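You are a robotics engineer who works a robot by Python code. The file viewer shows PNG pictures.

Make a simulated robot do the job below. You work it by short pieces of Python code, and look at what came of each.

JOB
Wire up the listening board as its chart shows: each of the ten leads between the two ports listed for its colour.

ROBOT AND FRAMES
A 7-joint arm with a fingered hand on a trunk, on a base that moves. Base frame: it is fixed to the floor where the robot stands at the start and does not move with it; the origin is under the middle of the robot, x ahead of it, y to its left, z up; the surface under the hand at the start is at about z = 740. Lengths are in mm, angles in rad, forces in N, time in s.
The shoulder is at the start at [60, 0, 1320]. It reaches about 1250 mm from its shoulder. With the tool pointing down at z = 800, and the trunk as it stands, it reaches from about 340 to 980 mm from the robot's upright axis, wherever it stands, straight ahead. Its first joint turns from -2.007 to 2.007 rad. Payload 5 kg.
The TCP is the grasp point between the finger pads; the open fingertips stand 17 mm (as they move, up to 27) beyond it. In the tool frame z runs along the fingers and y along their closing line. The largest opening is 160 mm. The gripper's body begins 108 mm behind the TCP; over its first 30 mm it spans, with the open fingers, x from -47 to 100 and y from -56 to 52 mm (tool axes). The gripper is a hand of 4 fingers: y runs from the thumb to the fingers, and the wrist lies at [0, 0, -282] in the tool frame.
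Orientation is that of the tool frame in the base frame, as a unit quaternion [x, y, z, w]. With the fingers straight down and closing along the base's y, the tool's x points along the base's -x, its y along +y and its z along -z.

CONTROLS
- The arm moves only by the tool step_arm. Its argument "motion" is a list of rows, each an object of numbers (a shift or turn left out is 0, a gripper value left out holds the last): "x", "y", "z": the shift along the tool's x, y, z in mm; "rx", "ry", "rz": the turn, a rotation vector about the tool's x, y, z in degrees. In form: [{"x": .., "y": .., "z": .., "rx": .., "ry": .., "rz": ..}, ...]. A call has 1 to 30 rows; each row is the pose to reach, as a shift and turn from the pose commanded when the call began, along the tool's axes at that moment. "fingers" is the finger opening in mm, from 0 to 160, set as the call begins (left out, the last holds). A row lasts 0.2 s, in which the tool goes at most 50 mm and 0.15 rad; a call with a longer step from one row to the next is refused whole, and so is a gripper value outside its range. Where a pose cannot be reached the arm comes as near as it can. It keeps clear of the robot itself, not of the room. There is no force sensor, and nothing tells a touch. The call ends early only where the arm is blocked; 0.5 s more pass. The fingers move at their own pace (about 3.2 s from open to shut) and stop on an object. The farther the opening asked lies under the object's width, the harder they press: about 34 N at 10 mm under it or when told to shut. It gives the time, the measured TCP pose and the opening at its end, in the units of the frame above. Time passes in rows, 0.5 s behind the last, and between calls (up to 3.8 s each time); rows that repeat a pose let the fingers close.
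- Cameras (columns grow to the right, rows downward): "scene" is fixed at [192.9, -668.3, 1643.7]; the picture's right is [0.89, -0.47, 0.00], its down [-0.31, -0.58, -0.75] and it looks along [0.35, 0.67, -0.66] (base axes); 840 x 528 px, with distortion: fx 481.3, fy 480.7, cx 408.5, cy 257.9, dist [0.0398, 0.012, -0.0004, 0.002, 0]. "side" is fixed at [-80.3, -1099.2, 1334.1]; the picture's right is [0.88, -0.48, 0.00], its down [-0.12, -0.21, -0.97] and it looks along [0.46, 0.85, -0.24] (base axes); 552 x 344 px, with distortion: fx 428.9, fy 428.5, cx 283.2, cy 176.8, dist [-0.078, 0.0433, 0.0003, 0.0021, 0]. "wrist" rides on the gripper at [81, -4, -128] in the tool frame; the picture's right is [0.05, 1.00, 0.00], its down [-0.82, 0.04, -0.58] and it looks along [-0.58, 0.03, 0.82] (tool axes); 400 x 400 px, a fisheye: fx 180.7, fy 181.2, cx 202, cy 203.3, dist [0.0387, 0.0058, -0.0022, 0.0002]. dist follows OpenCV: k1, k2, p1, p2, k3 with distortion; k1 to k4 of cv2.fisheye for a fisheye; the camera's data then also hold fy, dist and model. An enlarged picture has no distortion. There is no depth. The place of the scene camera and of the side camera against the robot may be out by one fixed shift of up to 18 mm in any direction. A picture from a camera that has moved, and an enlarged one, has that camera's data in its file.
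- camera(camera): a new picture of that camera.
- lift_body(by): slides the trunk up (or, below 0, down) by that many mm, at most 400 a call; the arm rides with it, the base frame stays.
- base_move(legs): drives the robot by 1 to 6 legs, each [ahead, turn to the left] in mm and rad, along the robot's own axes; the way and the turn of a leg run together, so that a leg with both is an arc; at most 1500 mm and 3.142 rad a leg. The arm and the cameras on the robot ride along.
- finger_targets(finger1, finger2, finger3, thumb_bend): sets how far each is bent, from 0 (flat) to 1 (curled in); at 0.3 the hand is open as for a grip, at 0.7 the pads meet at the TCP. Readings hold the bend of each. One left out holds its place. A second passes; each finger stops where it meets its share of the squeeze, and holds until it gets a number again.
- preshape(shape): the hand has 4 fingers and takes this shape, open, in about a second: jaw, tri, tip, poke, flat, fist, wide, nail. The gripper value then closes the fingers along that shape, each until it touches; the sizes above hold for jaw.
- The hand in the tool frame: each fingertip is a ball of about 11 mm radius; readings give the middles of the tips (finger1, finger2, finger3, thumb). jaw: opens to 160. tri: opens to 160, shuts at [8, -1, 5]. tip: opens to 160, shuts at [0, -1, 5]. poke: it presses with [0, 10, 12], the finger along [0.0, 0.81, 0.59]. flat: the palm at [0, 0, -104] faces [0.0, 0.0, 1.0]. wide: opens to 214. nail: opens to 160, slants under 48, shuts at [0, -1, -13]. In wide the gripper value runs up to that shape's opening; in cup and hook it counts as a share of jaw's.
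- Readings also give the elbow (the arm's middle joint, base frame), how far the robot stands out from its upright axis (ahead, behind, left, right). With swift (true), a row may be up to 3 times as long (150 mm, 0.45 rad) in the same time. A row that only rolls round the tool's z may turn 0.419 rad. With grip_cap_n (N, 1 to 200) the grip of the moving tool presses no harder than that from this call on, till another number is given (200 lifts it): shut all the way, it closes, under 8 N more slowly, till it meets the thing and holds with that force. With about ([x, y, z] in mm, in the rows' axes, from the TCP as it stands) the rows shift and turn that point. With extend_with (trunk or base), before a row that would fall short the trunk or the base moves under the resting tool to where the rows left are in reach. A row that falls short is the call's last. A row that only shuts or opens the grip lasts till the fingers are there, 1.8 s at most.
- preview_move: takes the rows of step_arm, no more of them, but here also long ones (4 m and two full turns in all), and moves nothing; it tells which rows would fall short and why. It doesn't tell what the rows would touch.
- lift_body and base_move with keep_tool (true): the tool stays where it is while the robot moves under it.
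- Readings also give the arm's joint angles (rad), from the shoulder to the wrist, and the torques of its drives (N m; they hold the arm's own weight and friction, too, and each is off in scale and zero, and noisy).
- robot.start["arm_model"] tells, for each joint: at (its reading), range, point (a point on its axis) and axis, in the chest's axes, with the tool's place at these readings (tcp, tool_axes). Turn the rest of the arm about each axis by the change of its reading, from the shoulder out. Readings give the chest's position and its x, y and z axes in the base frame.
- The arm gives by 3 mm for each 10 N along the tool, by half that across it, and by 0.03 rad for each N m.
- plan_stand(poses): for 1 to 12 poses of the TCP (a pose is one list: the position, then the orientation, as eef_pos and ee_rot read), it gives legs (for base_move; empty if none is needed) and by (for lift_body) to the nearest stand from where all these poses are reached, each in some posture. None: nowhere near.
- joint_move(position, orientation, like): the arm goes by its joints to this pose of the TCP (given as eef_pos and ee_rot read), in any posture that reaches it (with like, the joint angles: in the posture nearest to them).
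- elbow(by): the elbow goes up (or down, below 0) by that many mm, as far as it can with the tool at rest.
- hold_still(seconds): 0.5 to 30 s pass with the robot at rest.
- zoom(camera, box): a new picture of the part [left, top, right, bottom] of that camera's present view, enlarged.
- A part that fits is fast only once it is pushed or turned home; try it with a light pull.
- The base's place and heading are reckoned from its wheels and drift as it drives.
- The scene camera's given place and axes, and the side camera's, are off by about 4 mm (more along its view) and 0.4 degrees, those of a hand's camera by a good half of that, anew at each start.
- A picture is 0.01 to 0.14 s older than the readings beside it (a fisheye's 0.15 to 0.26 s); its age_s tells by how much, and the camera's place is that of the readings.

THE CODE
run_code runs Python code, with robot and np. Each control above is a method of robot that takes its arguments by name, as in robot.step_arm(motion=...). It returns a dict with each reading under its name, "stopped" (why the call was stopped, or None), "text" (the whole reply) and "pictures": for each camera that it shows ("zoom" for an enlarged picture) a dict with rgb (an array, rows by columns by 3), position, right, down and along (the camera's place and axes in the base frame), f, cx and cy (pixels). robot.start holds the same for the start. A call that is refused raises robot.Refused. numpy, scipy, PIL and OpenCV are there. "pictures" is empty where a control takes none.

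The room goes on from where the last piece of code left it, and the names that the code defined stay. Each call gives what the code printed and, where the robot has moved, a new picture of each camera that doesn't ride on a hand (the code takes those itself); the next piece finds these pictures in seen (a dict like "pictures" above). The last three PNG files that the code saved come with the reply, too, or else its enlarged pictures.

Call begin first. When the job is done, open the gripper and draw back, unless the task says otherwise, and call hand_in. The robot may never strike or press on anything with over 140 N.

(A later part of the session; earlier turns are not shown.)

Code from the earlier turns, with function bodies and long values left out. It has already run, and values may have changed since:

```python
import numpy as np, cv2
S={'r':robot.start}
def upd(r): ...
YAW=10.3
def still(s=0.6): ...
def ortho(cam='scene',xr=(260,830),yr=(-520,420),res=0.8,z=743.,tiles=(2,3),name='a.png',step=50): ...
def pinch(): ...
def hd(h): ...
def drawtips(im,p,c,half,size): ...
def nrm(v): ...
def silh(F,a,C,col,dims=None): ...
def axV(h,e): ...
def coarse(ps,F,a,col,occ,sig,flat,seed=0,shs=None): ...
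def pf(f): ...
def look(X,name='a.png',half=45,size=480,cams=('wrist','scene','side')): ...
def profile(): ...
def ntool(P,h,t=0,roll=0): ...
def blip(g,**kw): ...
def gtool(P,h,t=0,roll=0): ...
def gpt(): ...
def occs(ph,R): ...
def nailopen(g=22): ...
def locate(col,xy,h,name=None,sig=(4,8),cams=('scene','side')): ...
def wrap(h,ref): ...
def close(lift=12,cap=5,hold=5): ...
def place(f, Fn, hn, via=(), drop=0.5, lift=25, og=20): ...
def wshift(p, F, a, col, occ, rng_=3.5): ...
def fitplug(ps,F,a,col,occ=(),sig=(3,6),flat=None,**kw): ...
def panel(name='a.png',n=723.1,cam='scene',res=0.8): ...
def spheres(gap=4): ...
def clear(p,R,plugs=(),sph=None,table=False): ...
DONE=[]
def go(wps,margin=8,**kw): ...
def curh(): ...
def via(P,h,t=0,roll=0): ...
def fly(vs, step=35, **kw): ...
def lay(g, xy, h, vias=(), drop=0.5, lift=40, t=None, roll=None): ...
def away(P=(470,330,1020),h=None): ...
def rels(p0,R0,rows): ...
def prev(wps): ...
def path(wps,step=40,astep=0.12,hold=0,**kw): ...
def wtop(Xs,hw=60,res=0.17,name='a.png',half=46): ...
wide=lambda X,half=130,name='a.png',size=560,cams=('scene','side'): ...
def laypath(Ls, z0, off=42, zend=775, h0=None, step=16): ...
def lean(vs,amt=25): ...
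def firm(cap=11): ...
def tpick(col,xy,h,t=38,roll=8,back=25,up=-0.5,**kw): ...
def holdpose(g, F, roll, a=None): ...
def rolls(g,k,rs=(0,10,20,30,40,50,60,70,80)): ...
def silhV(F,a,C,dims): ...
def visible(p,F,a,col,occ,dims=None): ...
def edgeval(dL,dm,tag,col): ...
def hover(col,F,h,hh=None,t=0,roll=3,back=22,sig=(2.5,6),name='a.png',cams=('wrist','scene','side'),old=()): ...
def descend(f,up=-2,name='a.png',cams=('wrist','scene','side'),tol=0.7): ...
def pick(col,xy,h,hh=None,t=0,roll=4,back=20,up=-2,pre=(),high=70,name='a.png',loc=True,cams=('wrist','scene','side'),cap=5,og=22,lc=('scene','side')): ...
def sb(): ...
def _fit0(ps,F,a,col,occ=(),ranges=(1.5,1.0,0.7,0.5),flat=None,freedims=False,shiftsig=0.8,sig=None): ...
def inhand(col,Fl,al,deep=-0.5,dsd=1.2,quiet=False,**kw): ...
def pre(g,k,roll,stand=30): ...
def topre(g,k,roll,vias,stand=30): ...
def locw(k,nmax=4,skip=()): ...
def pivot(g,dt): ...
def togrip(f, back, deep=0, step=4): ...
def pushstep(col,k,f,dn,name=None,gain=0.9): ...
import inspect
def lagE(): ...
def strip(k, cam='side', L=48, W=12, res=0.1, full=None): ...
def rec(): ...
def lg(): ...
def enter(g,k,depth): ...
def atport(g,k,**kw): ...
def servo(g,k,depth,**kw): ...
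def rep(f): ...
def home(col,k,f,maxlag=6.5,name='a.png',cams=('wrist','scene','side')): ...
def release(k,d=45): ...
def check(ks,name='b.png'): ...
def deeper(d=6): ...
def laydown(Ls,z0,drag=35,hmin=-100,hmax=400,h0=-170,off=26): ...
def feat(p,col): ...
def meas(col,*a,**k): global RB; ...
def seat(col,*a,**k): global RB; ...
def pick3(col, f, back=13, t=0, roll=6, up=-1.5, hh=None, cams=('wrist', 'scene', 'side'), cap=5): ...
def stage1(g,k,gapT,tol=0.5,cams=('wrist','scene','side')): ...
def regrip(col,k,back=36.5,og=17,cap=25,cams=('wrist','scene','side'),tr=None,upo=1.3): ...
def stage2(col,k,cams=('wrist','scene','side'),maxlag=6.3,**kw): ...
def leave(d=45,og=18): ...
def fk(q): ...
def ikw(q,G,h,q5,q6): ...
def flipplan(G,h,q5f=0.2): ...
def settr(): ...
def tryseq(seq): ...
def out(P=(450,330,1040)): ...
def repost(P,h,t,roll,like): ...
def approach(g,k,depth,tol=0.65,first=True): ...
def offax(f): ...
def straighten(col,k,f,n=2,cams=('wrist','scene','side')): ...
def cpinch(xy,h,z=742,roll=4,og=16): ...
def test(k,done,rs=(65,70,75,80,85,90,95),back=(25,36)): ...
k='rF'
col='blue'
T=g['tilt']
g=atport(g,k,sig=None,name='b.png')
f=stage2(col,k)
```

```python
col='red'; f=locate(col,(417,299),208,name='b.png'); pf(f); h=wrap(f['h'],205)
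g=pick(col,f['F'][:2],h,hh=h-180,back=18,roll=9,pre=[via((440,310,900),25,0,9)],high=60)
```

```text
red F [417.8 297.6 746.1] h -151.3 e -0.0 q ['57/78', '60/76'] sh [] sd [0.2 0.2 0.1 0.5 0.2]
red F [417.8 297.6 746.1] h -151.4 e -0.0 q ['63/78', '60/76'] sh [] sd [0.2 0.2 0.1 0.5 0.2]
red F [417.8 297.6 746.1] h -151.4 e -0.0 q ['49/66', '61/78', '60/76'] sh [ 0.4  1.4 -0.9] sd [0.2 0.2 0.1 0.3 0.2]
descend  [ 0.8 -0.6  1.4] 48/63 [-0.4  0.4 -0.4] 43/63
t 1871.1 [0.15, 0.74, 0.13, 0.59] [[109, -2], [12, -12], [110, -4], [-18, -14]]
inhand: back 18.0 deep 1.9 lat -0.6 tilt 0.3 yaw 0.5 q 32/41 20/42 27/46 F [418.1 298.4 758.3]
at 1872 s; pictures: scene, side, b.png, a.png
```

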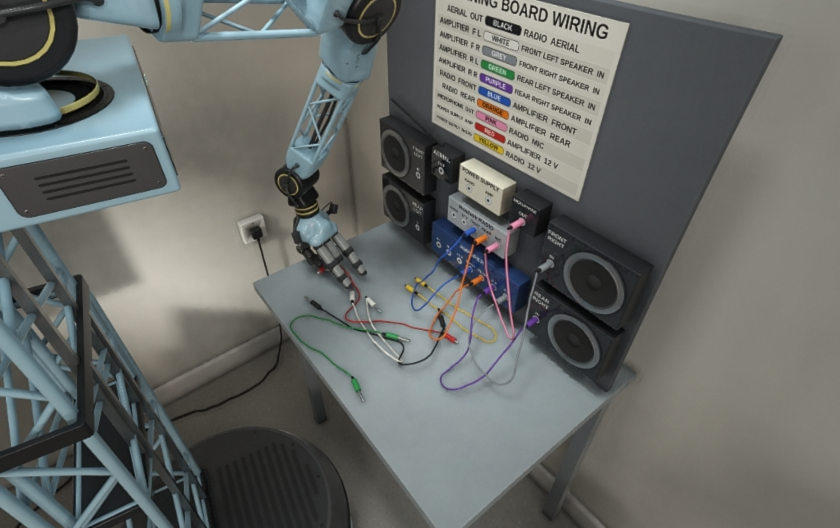

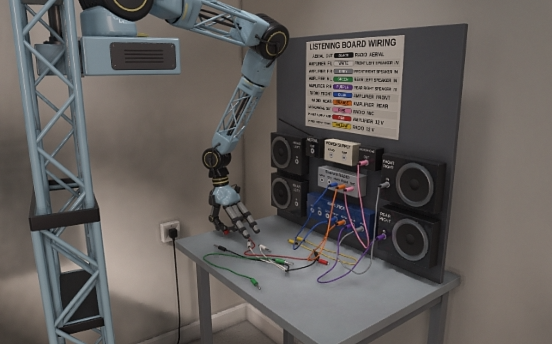

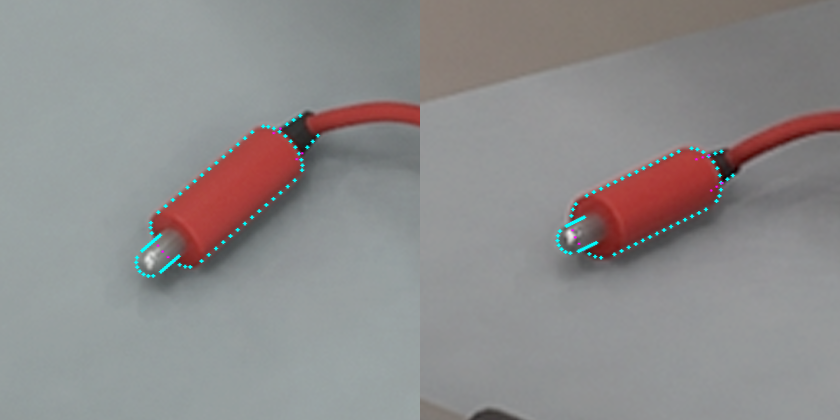

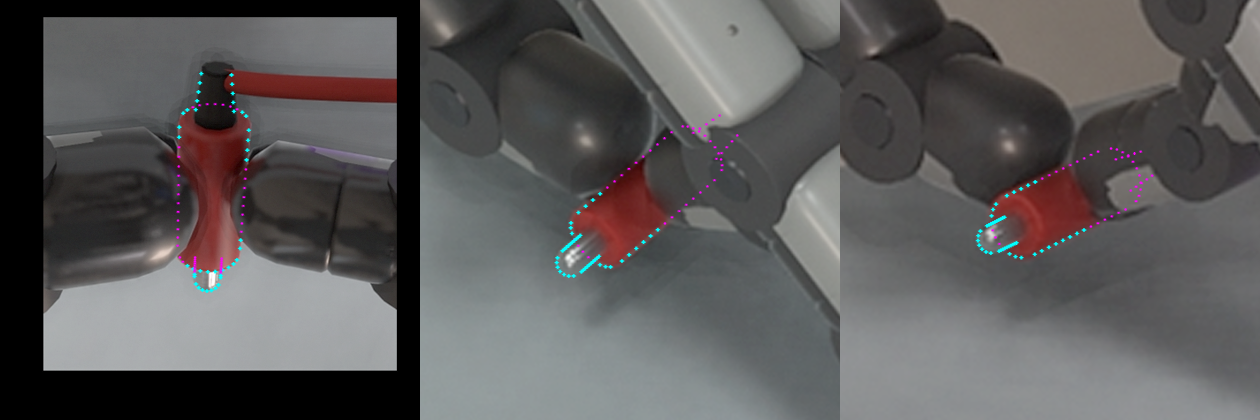

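```python
h=curh()
fly([via((460,280,830),h,0,5),via((490,220,950),h,0,4),via((500,180,1100),h,0,4)],step=14); still()
wide((500,100,820),half=200,size=700)
```

```text
at 1880 s; pictures: scene, side, a.png
```

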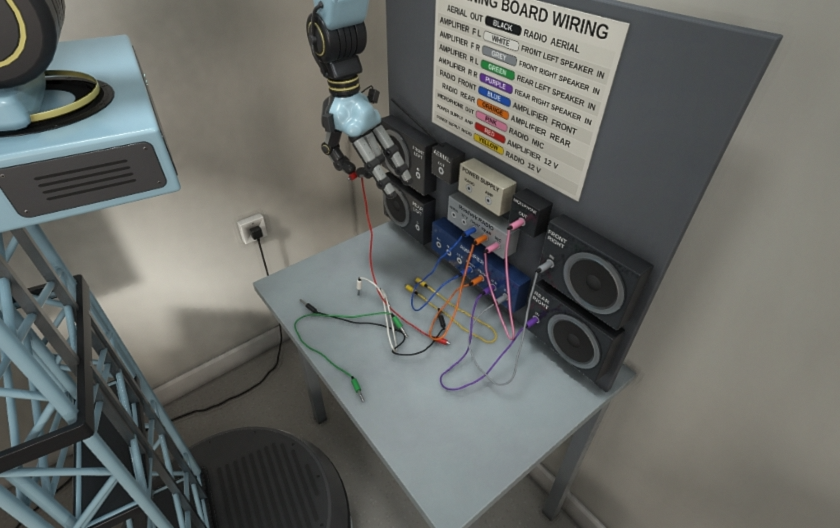

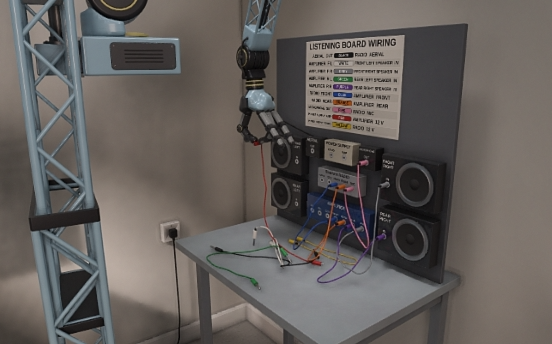

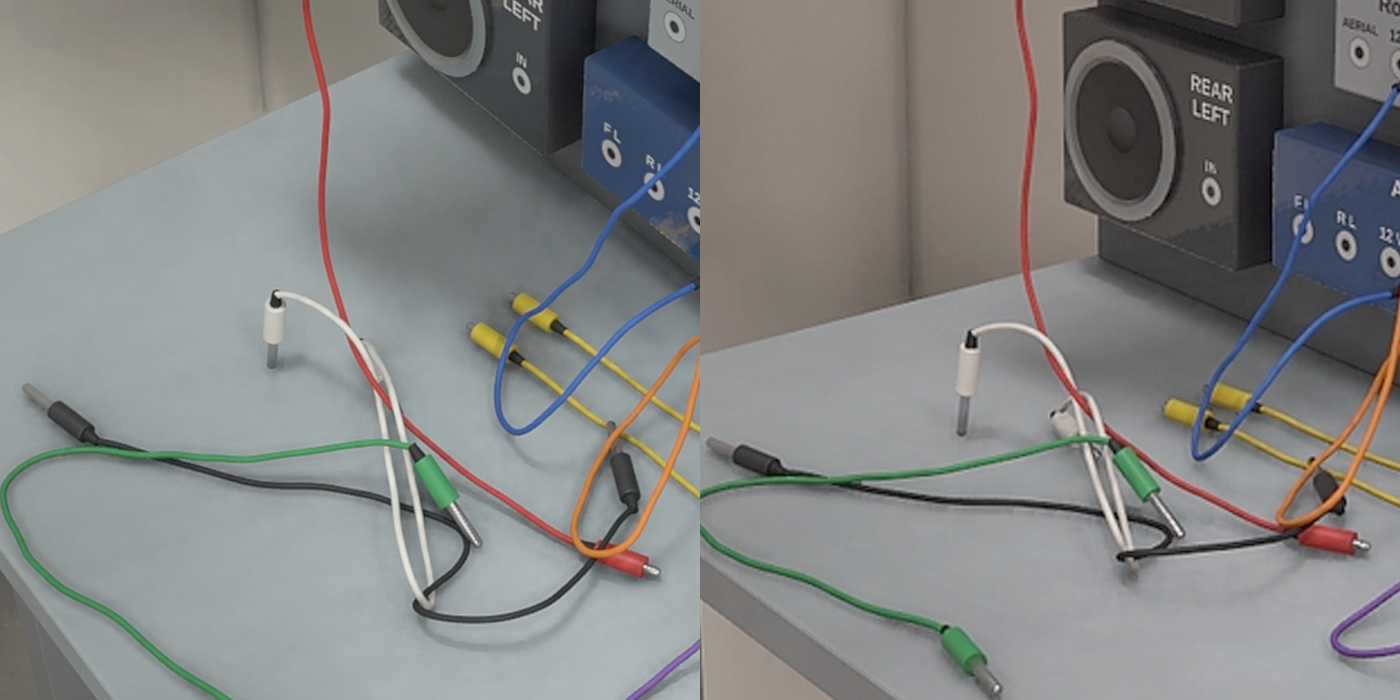

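```python
fly([via((480,220,1170),h,0,4),via((480,200,1240),h,0,4)],step=10); still()
wide((500,100,820),half=200,size=700)
```

```text
at 1886 s; pictures: scene, side, a.png
```

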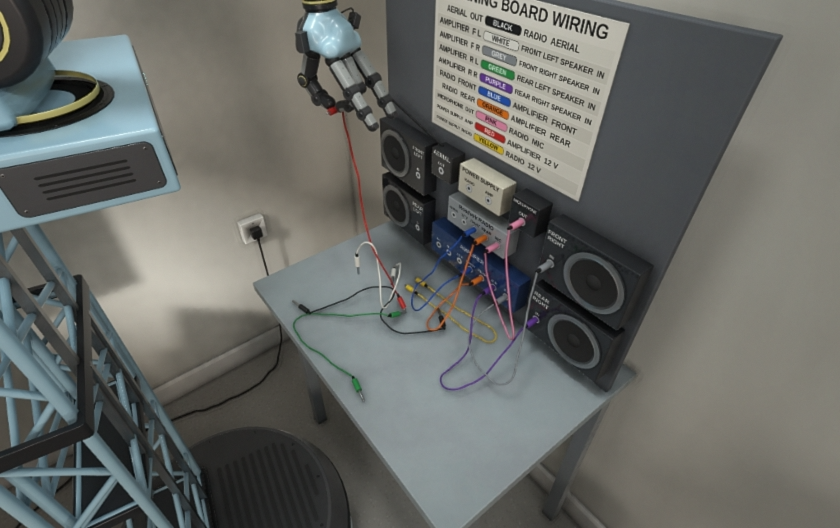

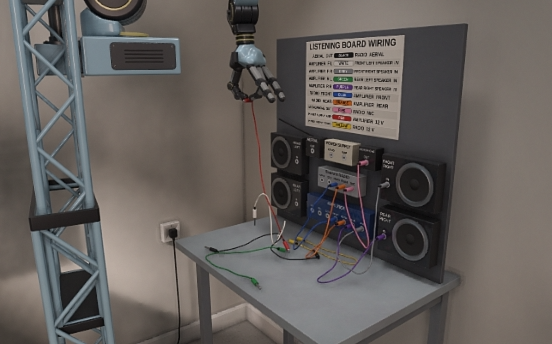

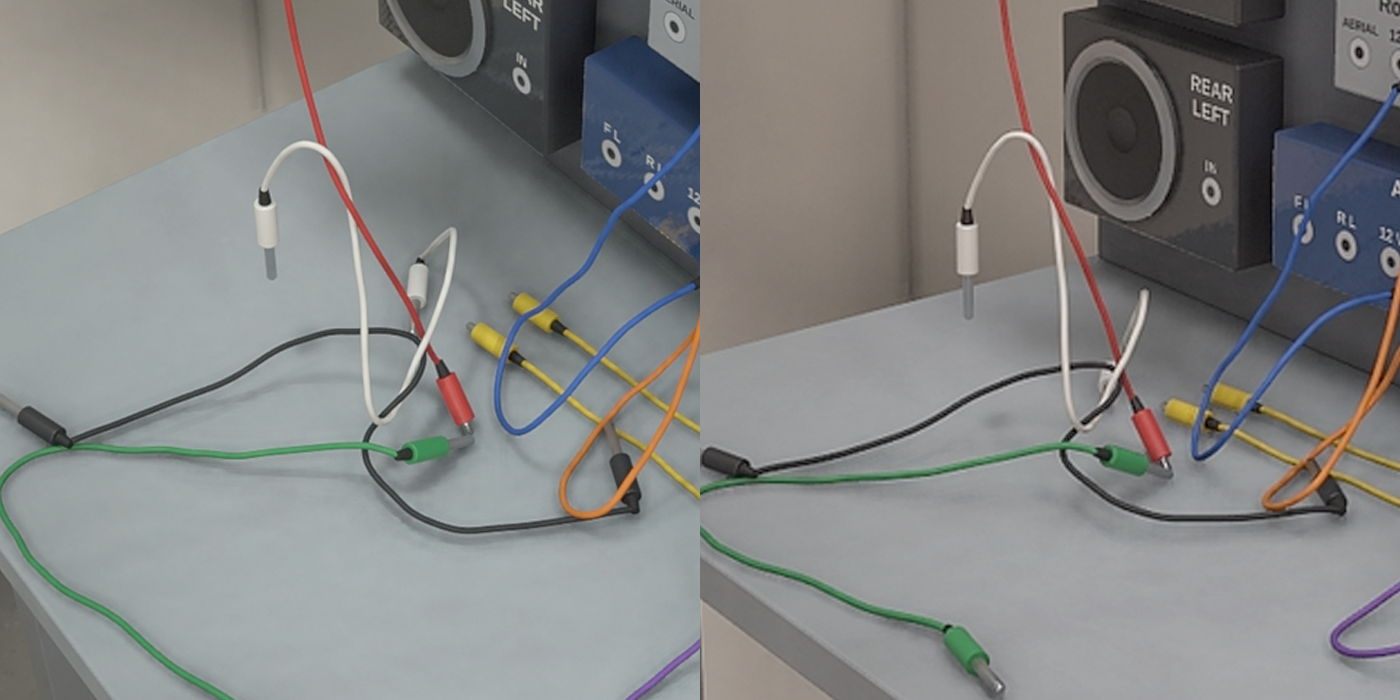

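```python
fly([via((490,170,1290),h,0,4),via((490,160,1335),h,0,4)],step=8); still(1.5)
wide((490,130,850),half=200,size=700)
```

```text
at 1895 s; pictures: scene, side, a.png
```

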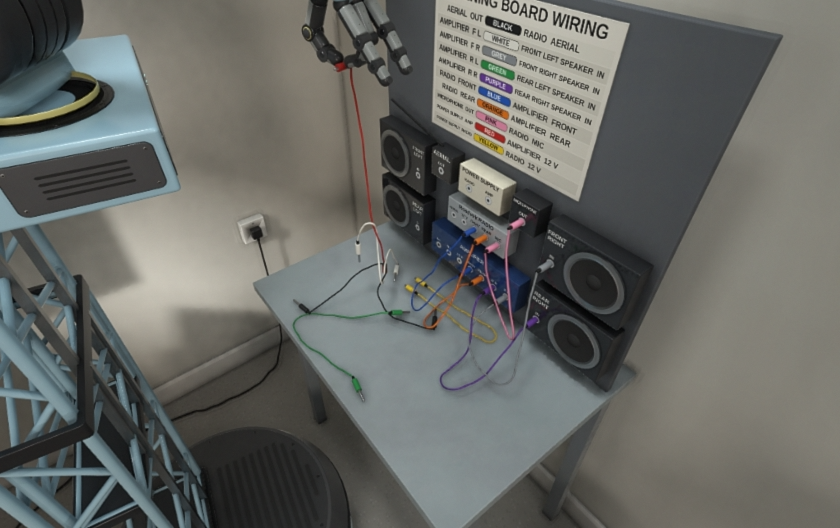

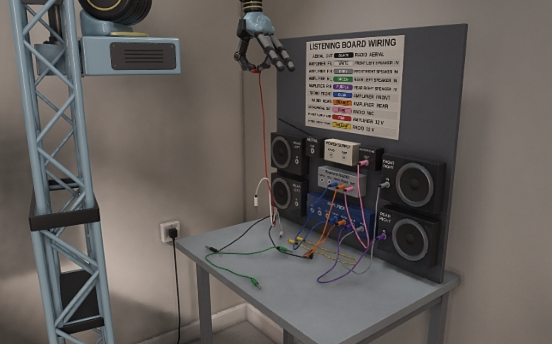

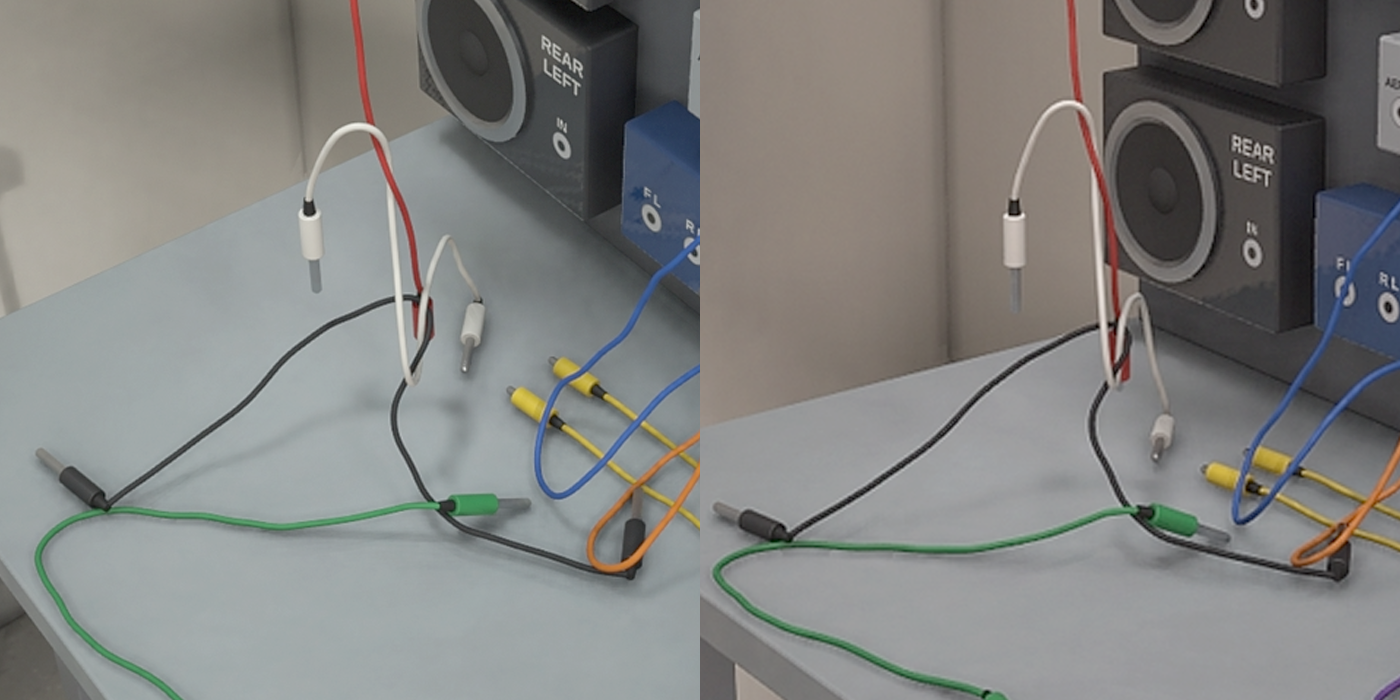

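```python
import inspect
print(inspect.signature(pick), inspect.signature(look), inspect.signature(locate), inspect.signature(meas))
print(gpt(), S['tr'], curh(), S['r']['joint angles'])
wide((490,160,900),half=220,size=700)
ortho(name='b.png');
```

```text
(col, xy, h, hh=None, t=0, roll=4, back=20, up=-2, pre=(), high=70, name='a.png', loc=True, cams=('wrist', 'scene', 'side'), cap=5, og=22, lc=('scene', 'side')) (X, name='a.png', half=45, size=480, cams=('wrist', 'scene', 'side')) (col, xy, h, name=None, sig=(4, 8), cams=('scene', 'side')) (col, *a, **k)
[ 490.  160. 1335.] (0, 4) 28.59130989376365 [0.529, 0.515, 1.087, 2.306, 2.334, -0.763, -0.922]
at 1899 s; pictures: a.png, b.png
```

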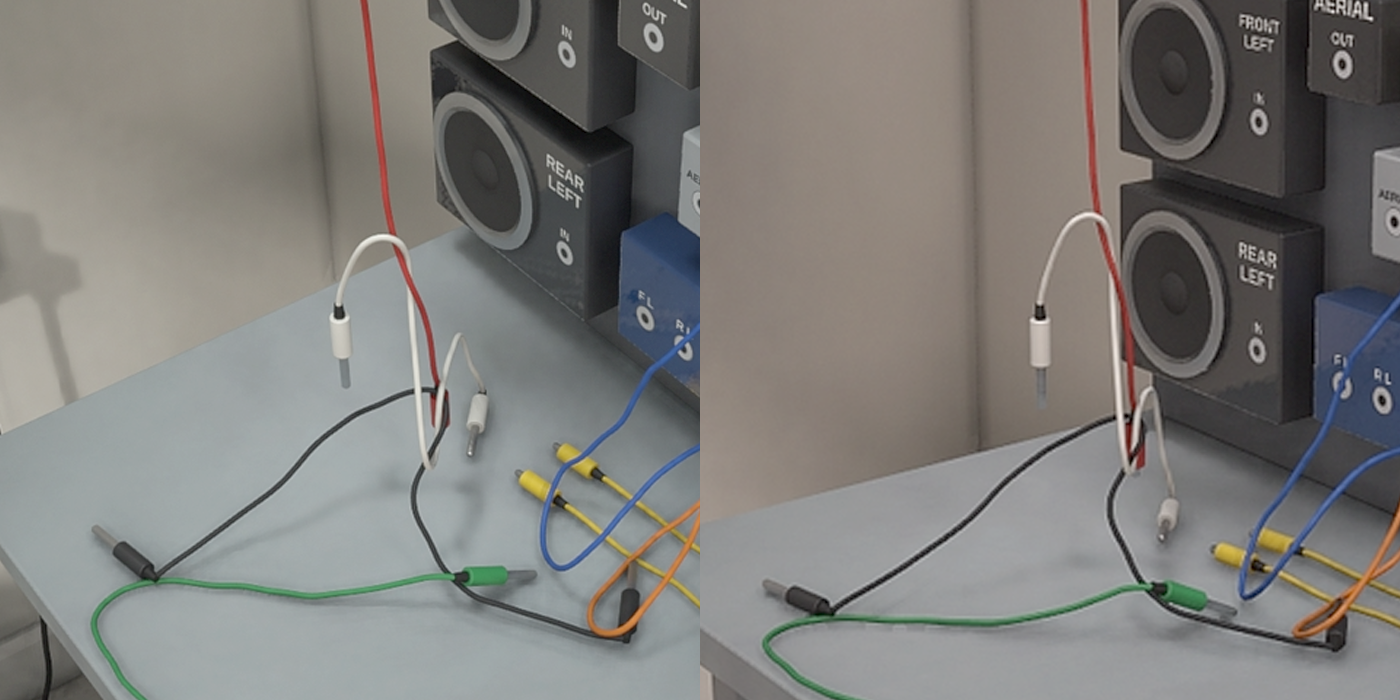

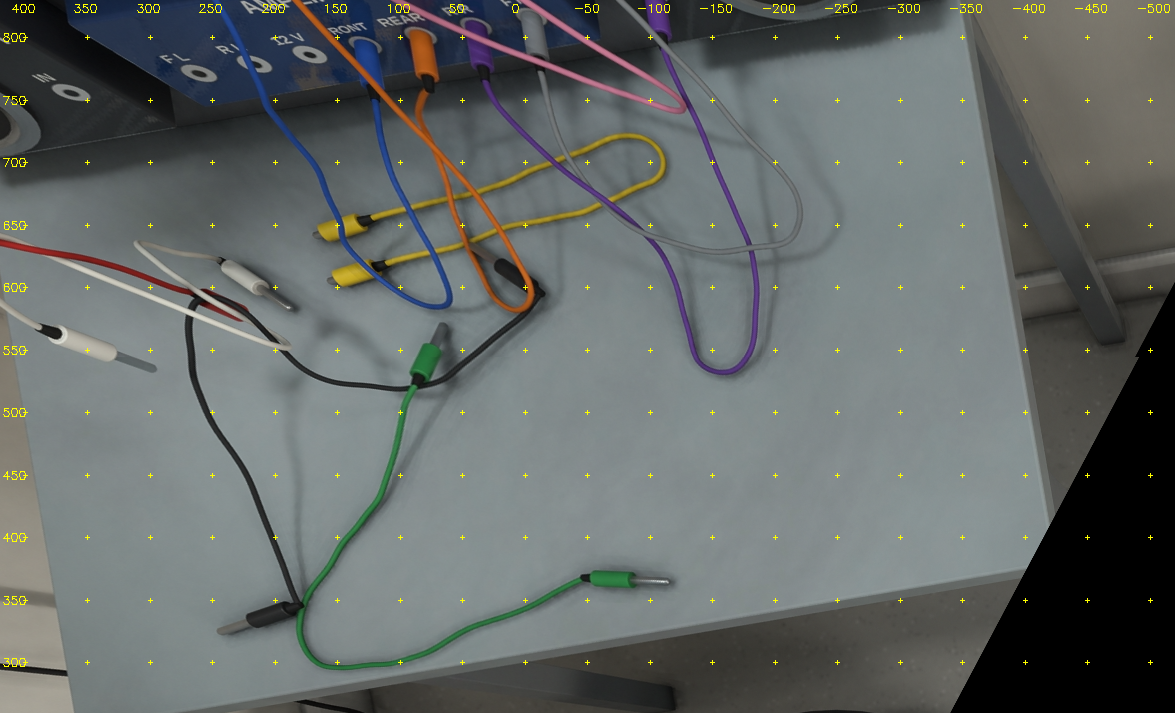

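```python
wide((505,165,850),half=70,size=700)
wide((490,165,940),half=60,size=600,name='b.png')
```

```text
at 1899 s; pictures: a.png, b.png
```

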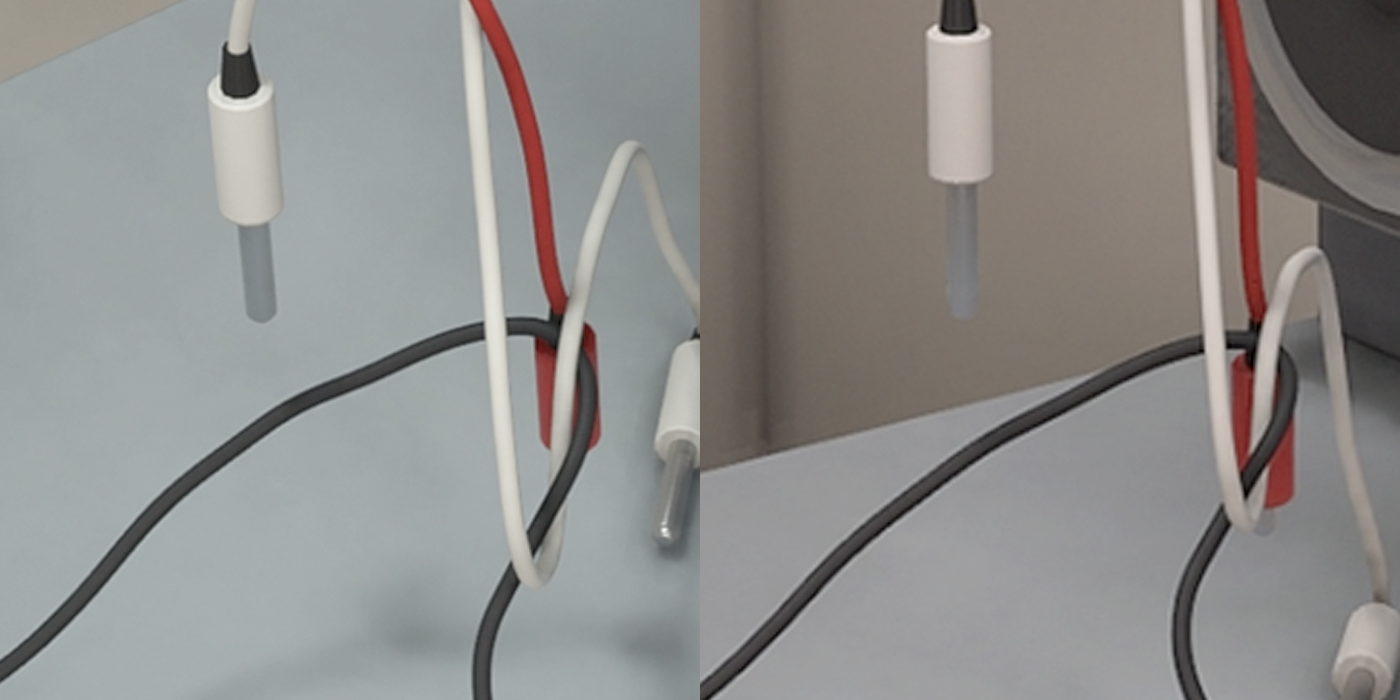

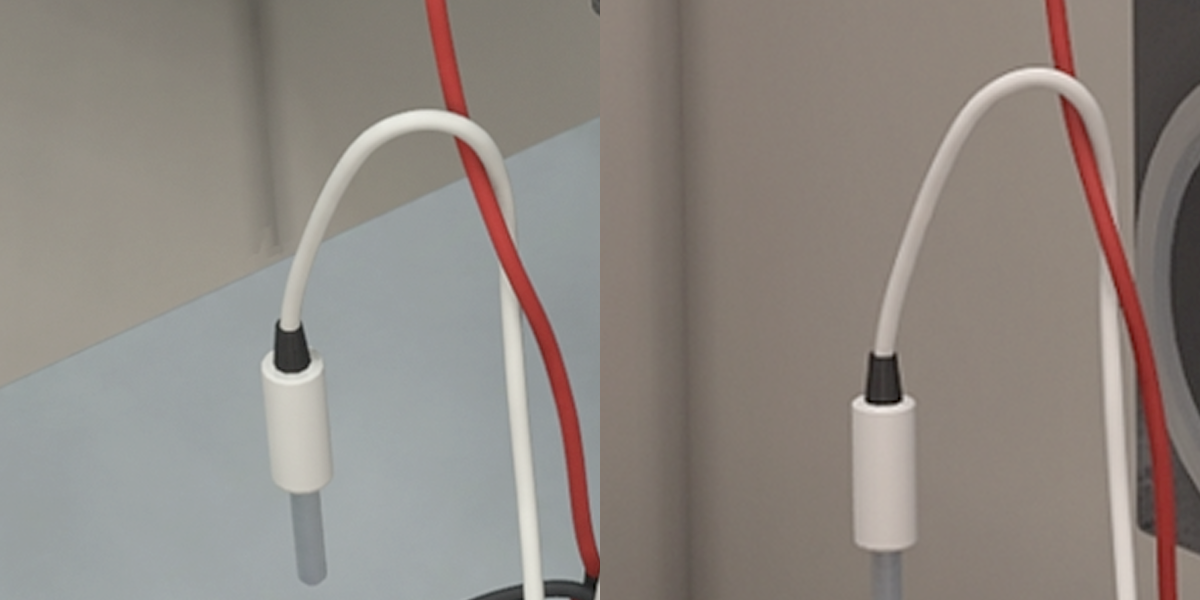

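```python
for z in (1380,1420,1460,1500):
    print(z,prev([gtool((490,170,z),curh(),0,4)])[:150])
fly([via((490,170,1400),curh(),0,4)],step=12); still()
wide((490,160,920),half=220,size=700)
```

```text
1380 every row is in reach
1420 every row is in reach
1460 every row is in reach
1500 every row is in reach
at 1902 s; pictures: scene, side, a.png
```

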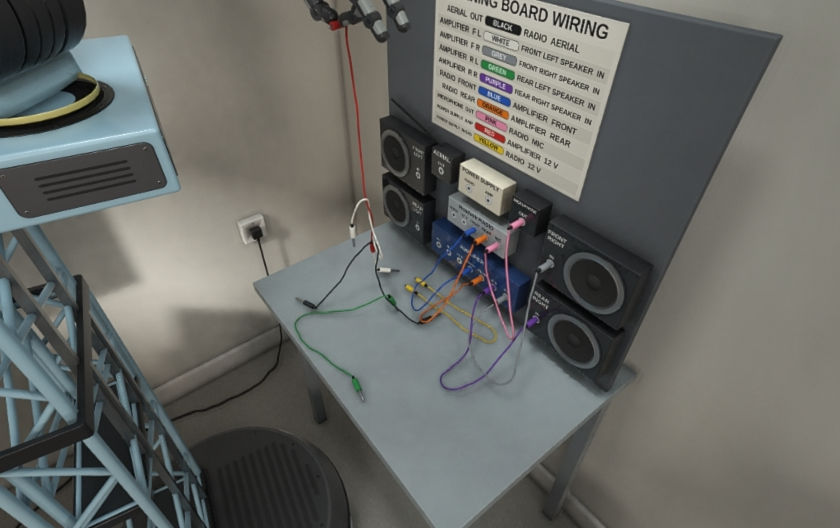

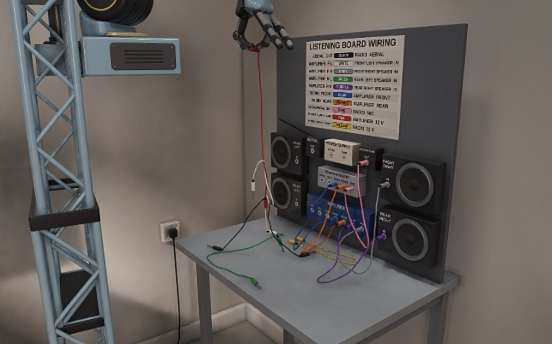

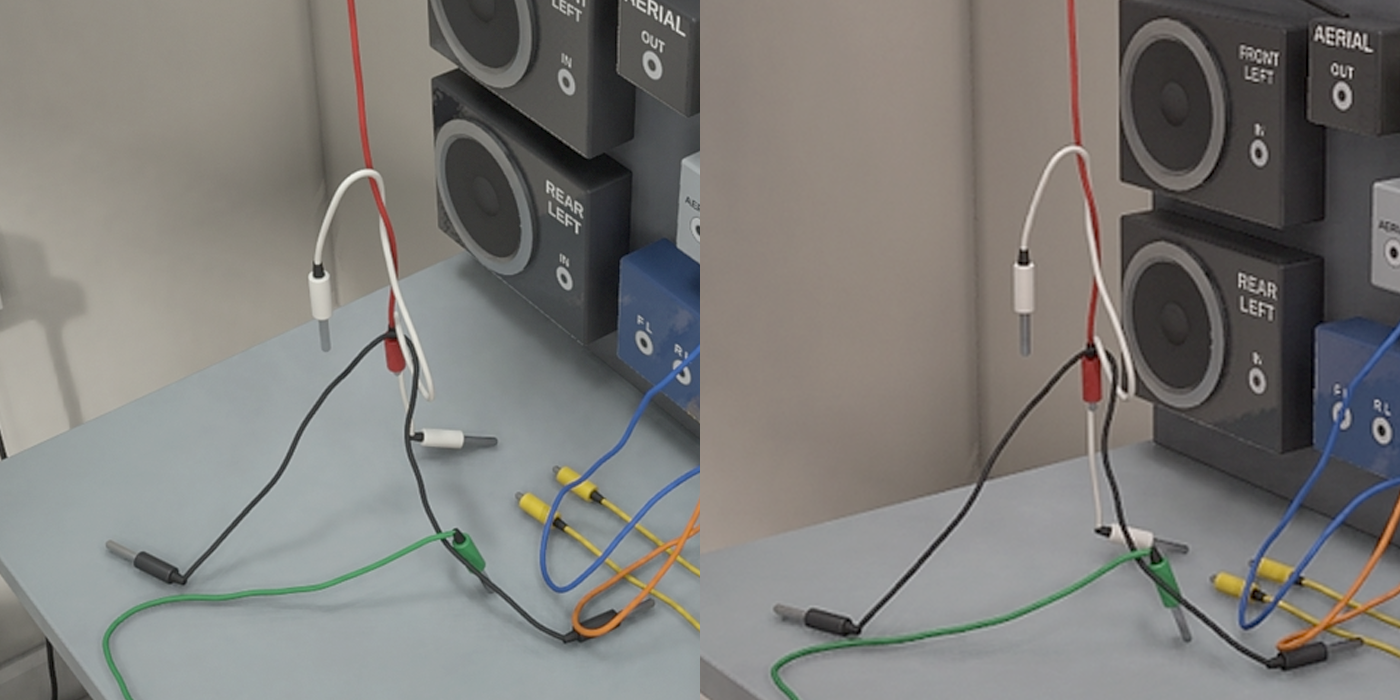

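```python
wide((495,165,890),half=55,size=700)
look(np.array((495,165,900.)),'b.png',half=70,size=700,cams=('wrist',))
```

```text
at 1902 s; pictures: a.png, b.png
```

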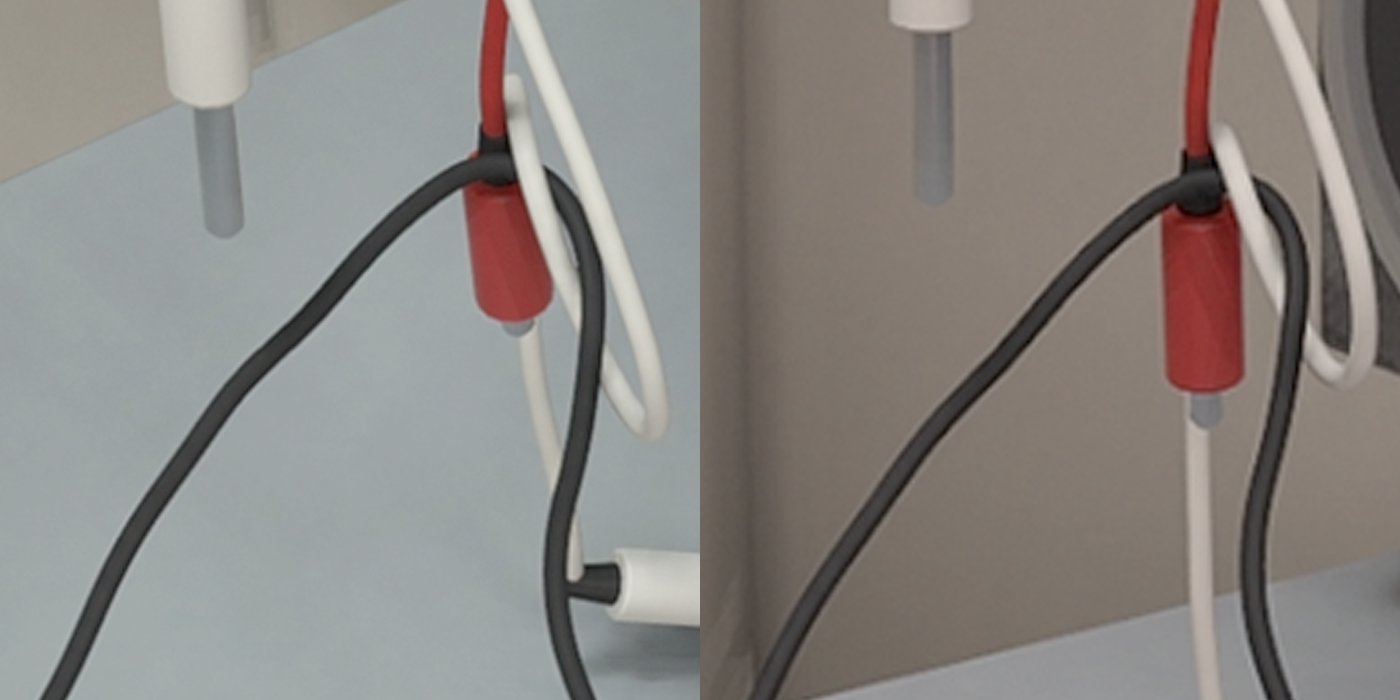

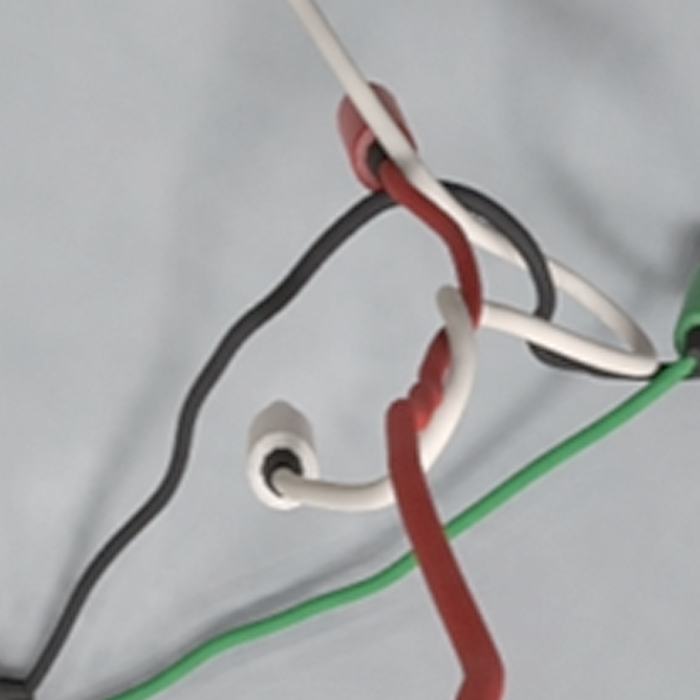

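```python
def jiggle(d,n=6,swift=False):
    p,R=S['cmd']; d=np.array(d,float); rows=[(p+d*0.5,R)]+[(p+d*0.5*(-1)**(i+1),R) for i in range(2*n-1)]+[(p,R)]
    kw={'swift':True} if swift else {}
    upd(robot.step_arm(motion=rels(p,R,rows),**kw)); still()
jiggle((20,-40,0),6)
wide((490,160,920),half=220,size=700)
```

```text
at 1907 s; pictures: scene, side, a.png
```

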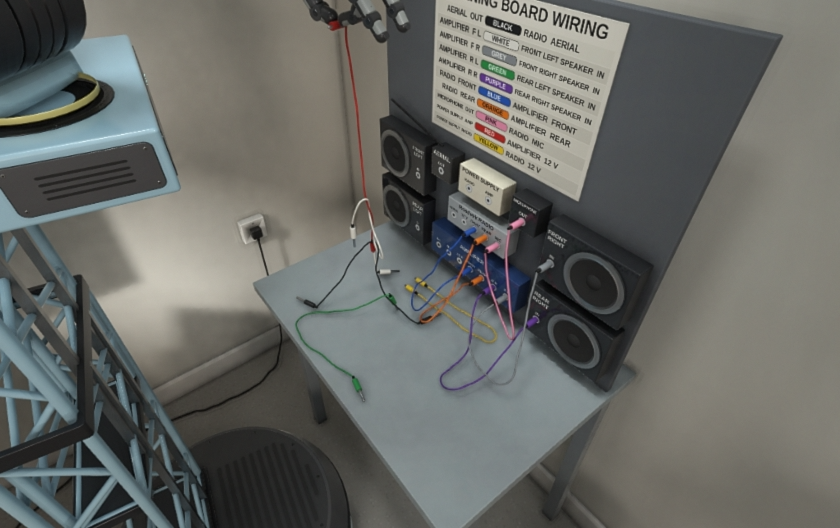

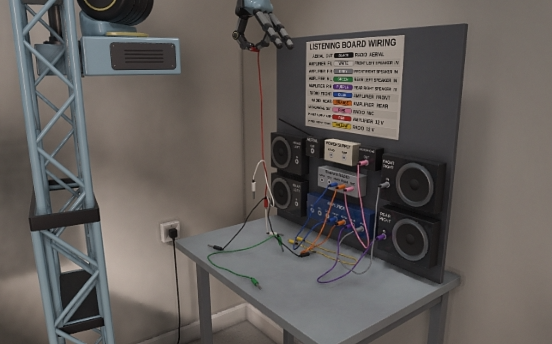

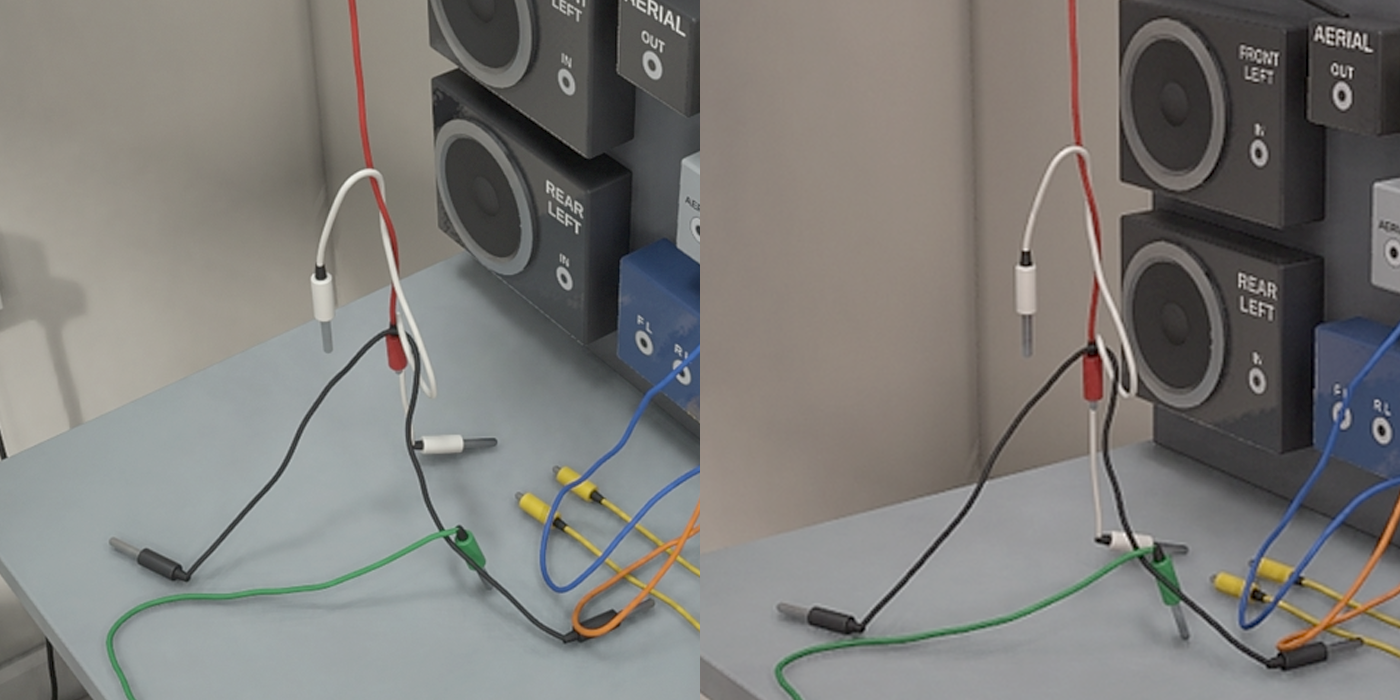

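```python
fly([via((480,160,1460),curh(),0,4)],step=10); still()
wide((490,160,950),half=240,size=700)
look(np.array((485,165,960.)),'b.png',half=90,size=700,cams=('wrist',))
```

```text
at 1911 s; pictures: scene, side, a.png, b.png
```

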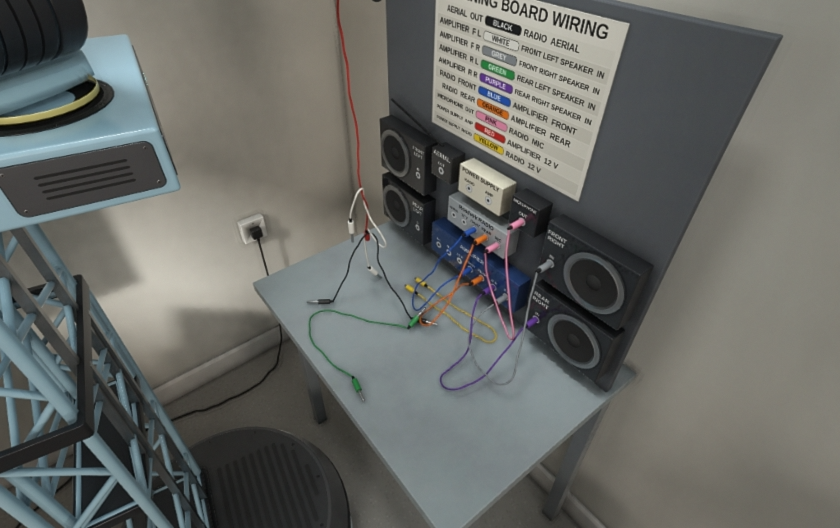

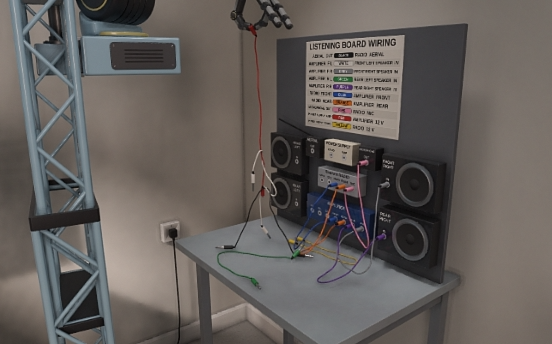

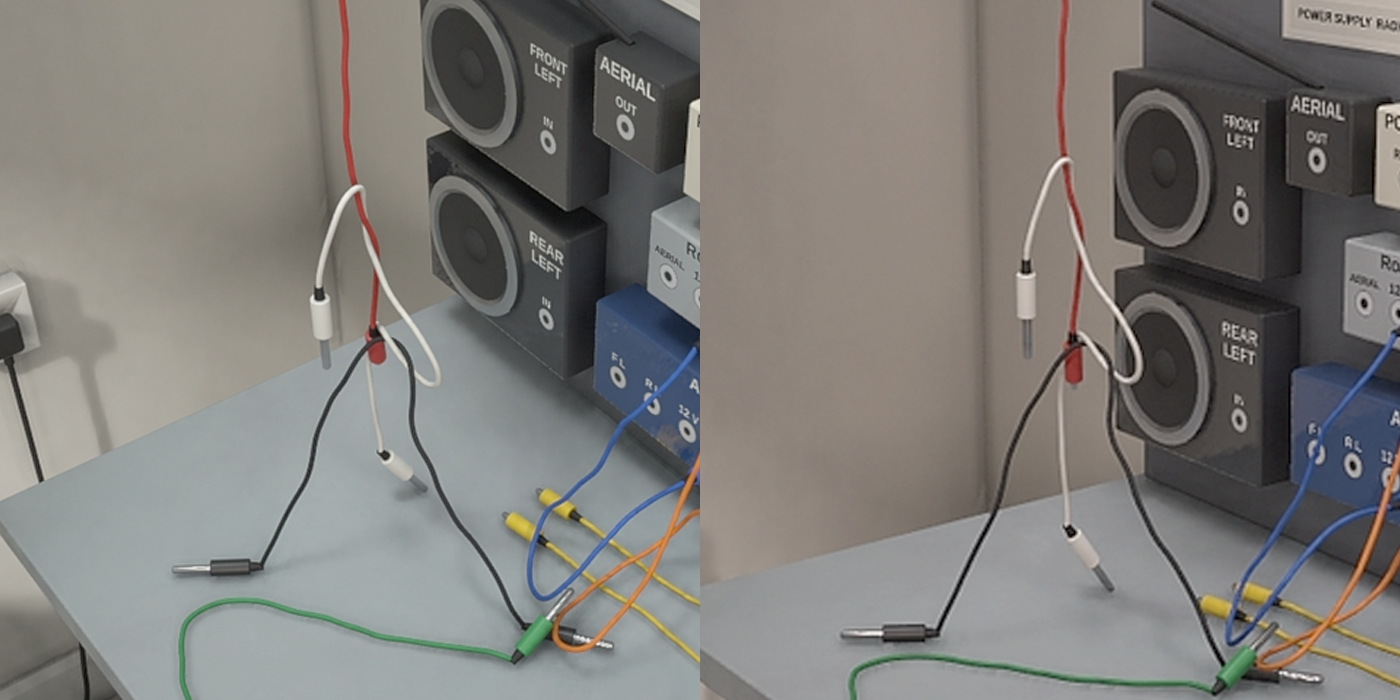

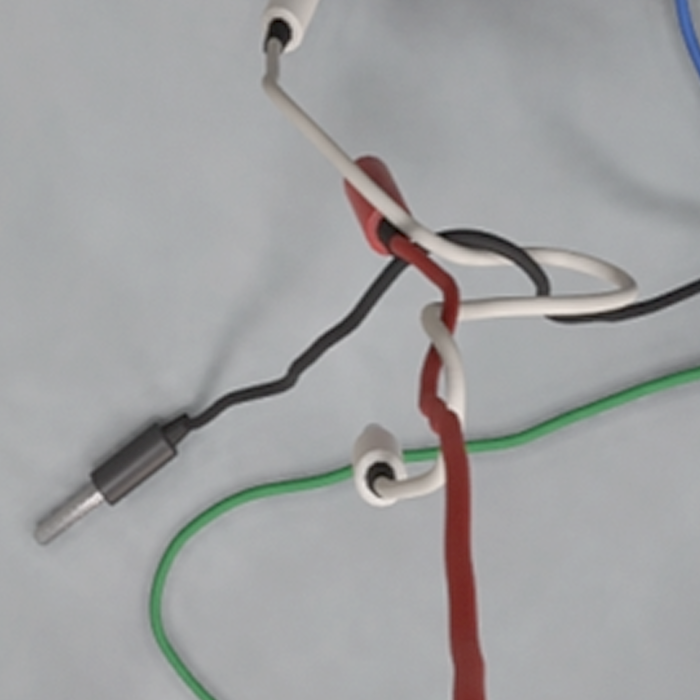

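```python
print(prev([gtool((480,190,1540),curh(),0,4)])[:200], clear(*gtool((480,190,1540),curh(),0,4)))
fly([via((480,190,1530),curh(),0,4)],step=10); still()
wide((490,160,980),half=270,size=700)
look(np.array((485,180,1020.)),'b.png',half=90,size=700,cams=('wrist',))
```

```text
every row is in reach (np.float64(179.34683680449166), 'cam')
at 1916 s; pictures: scene, side, a.png, b.png
```

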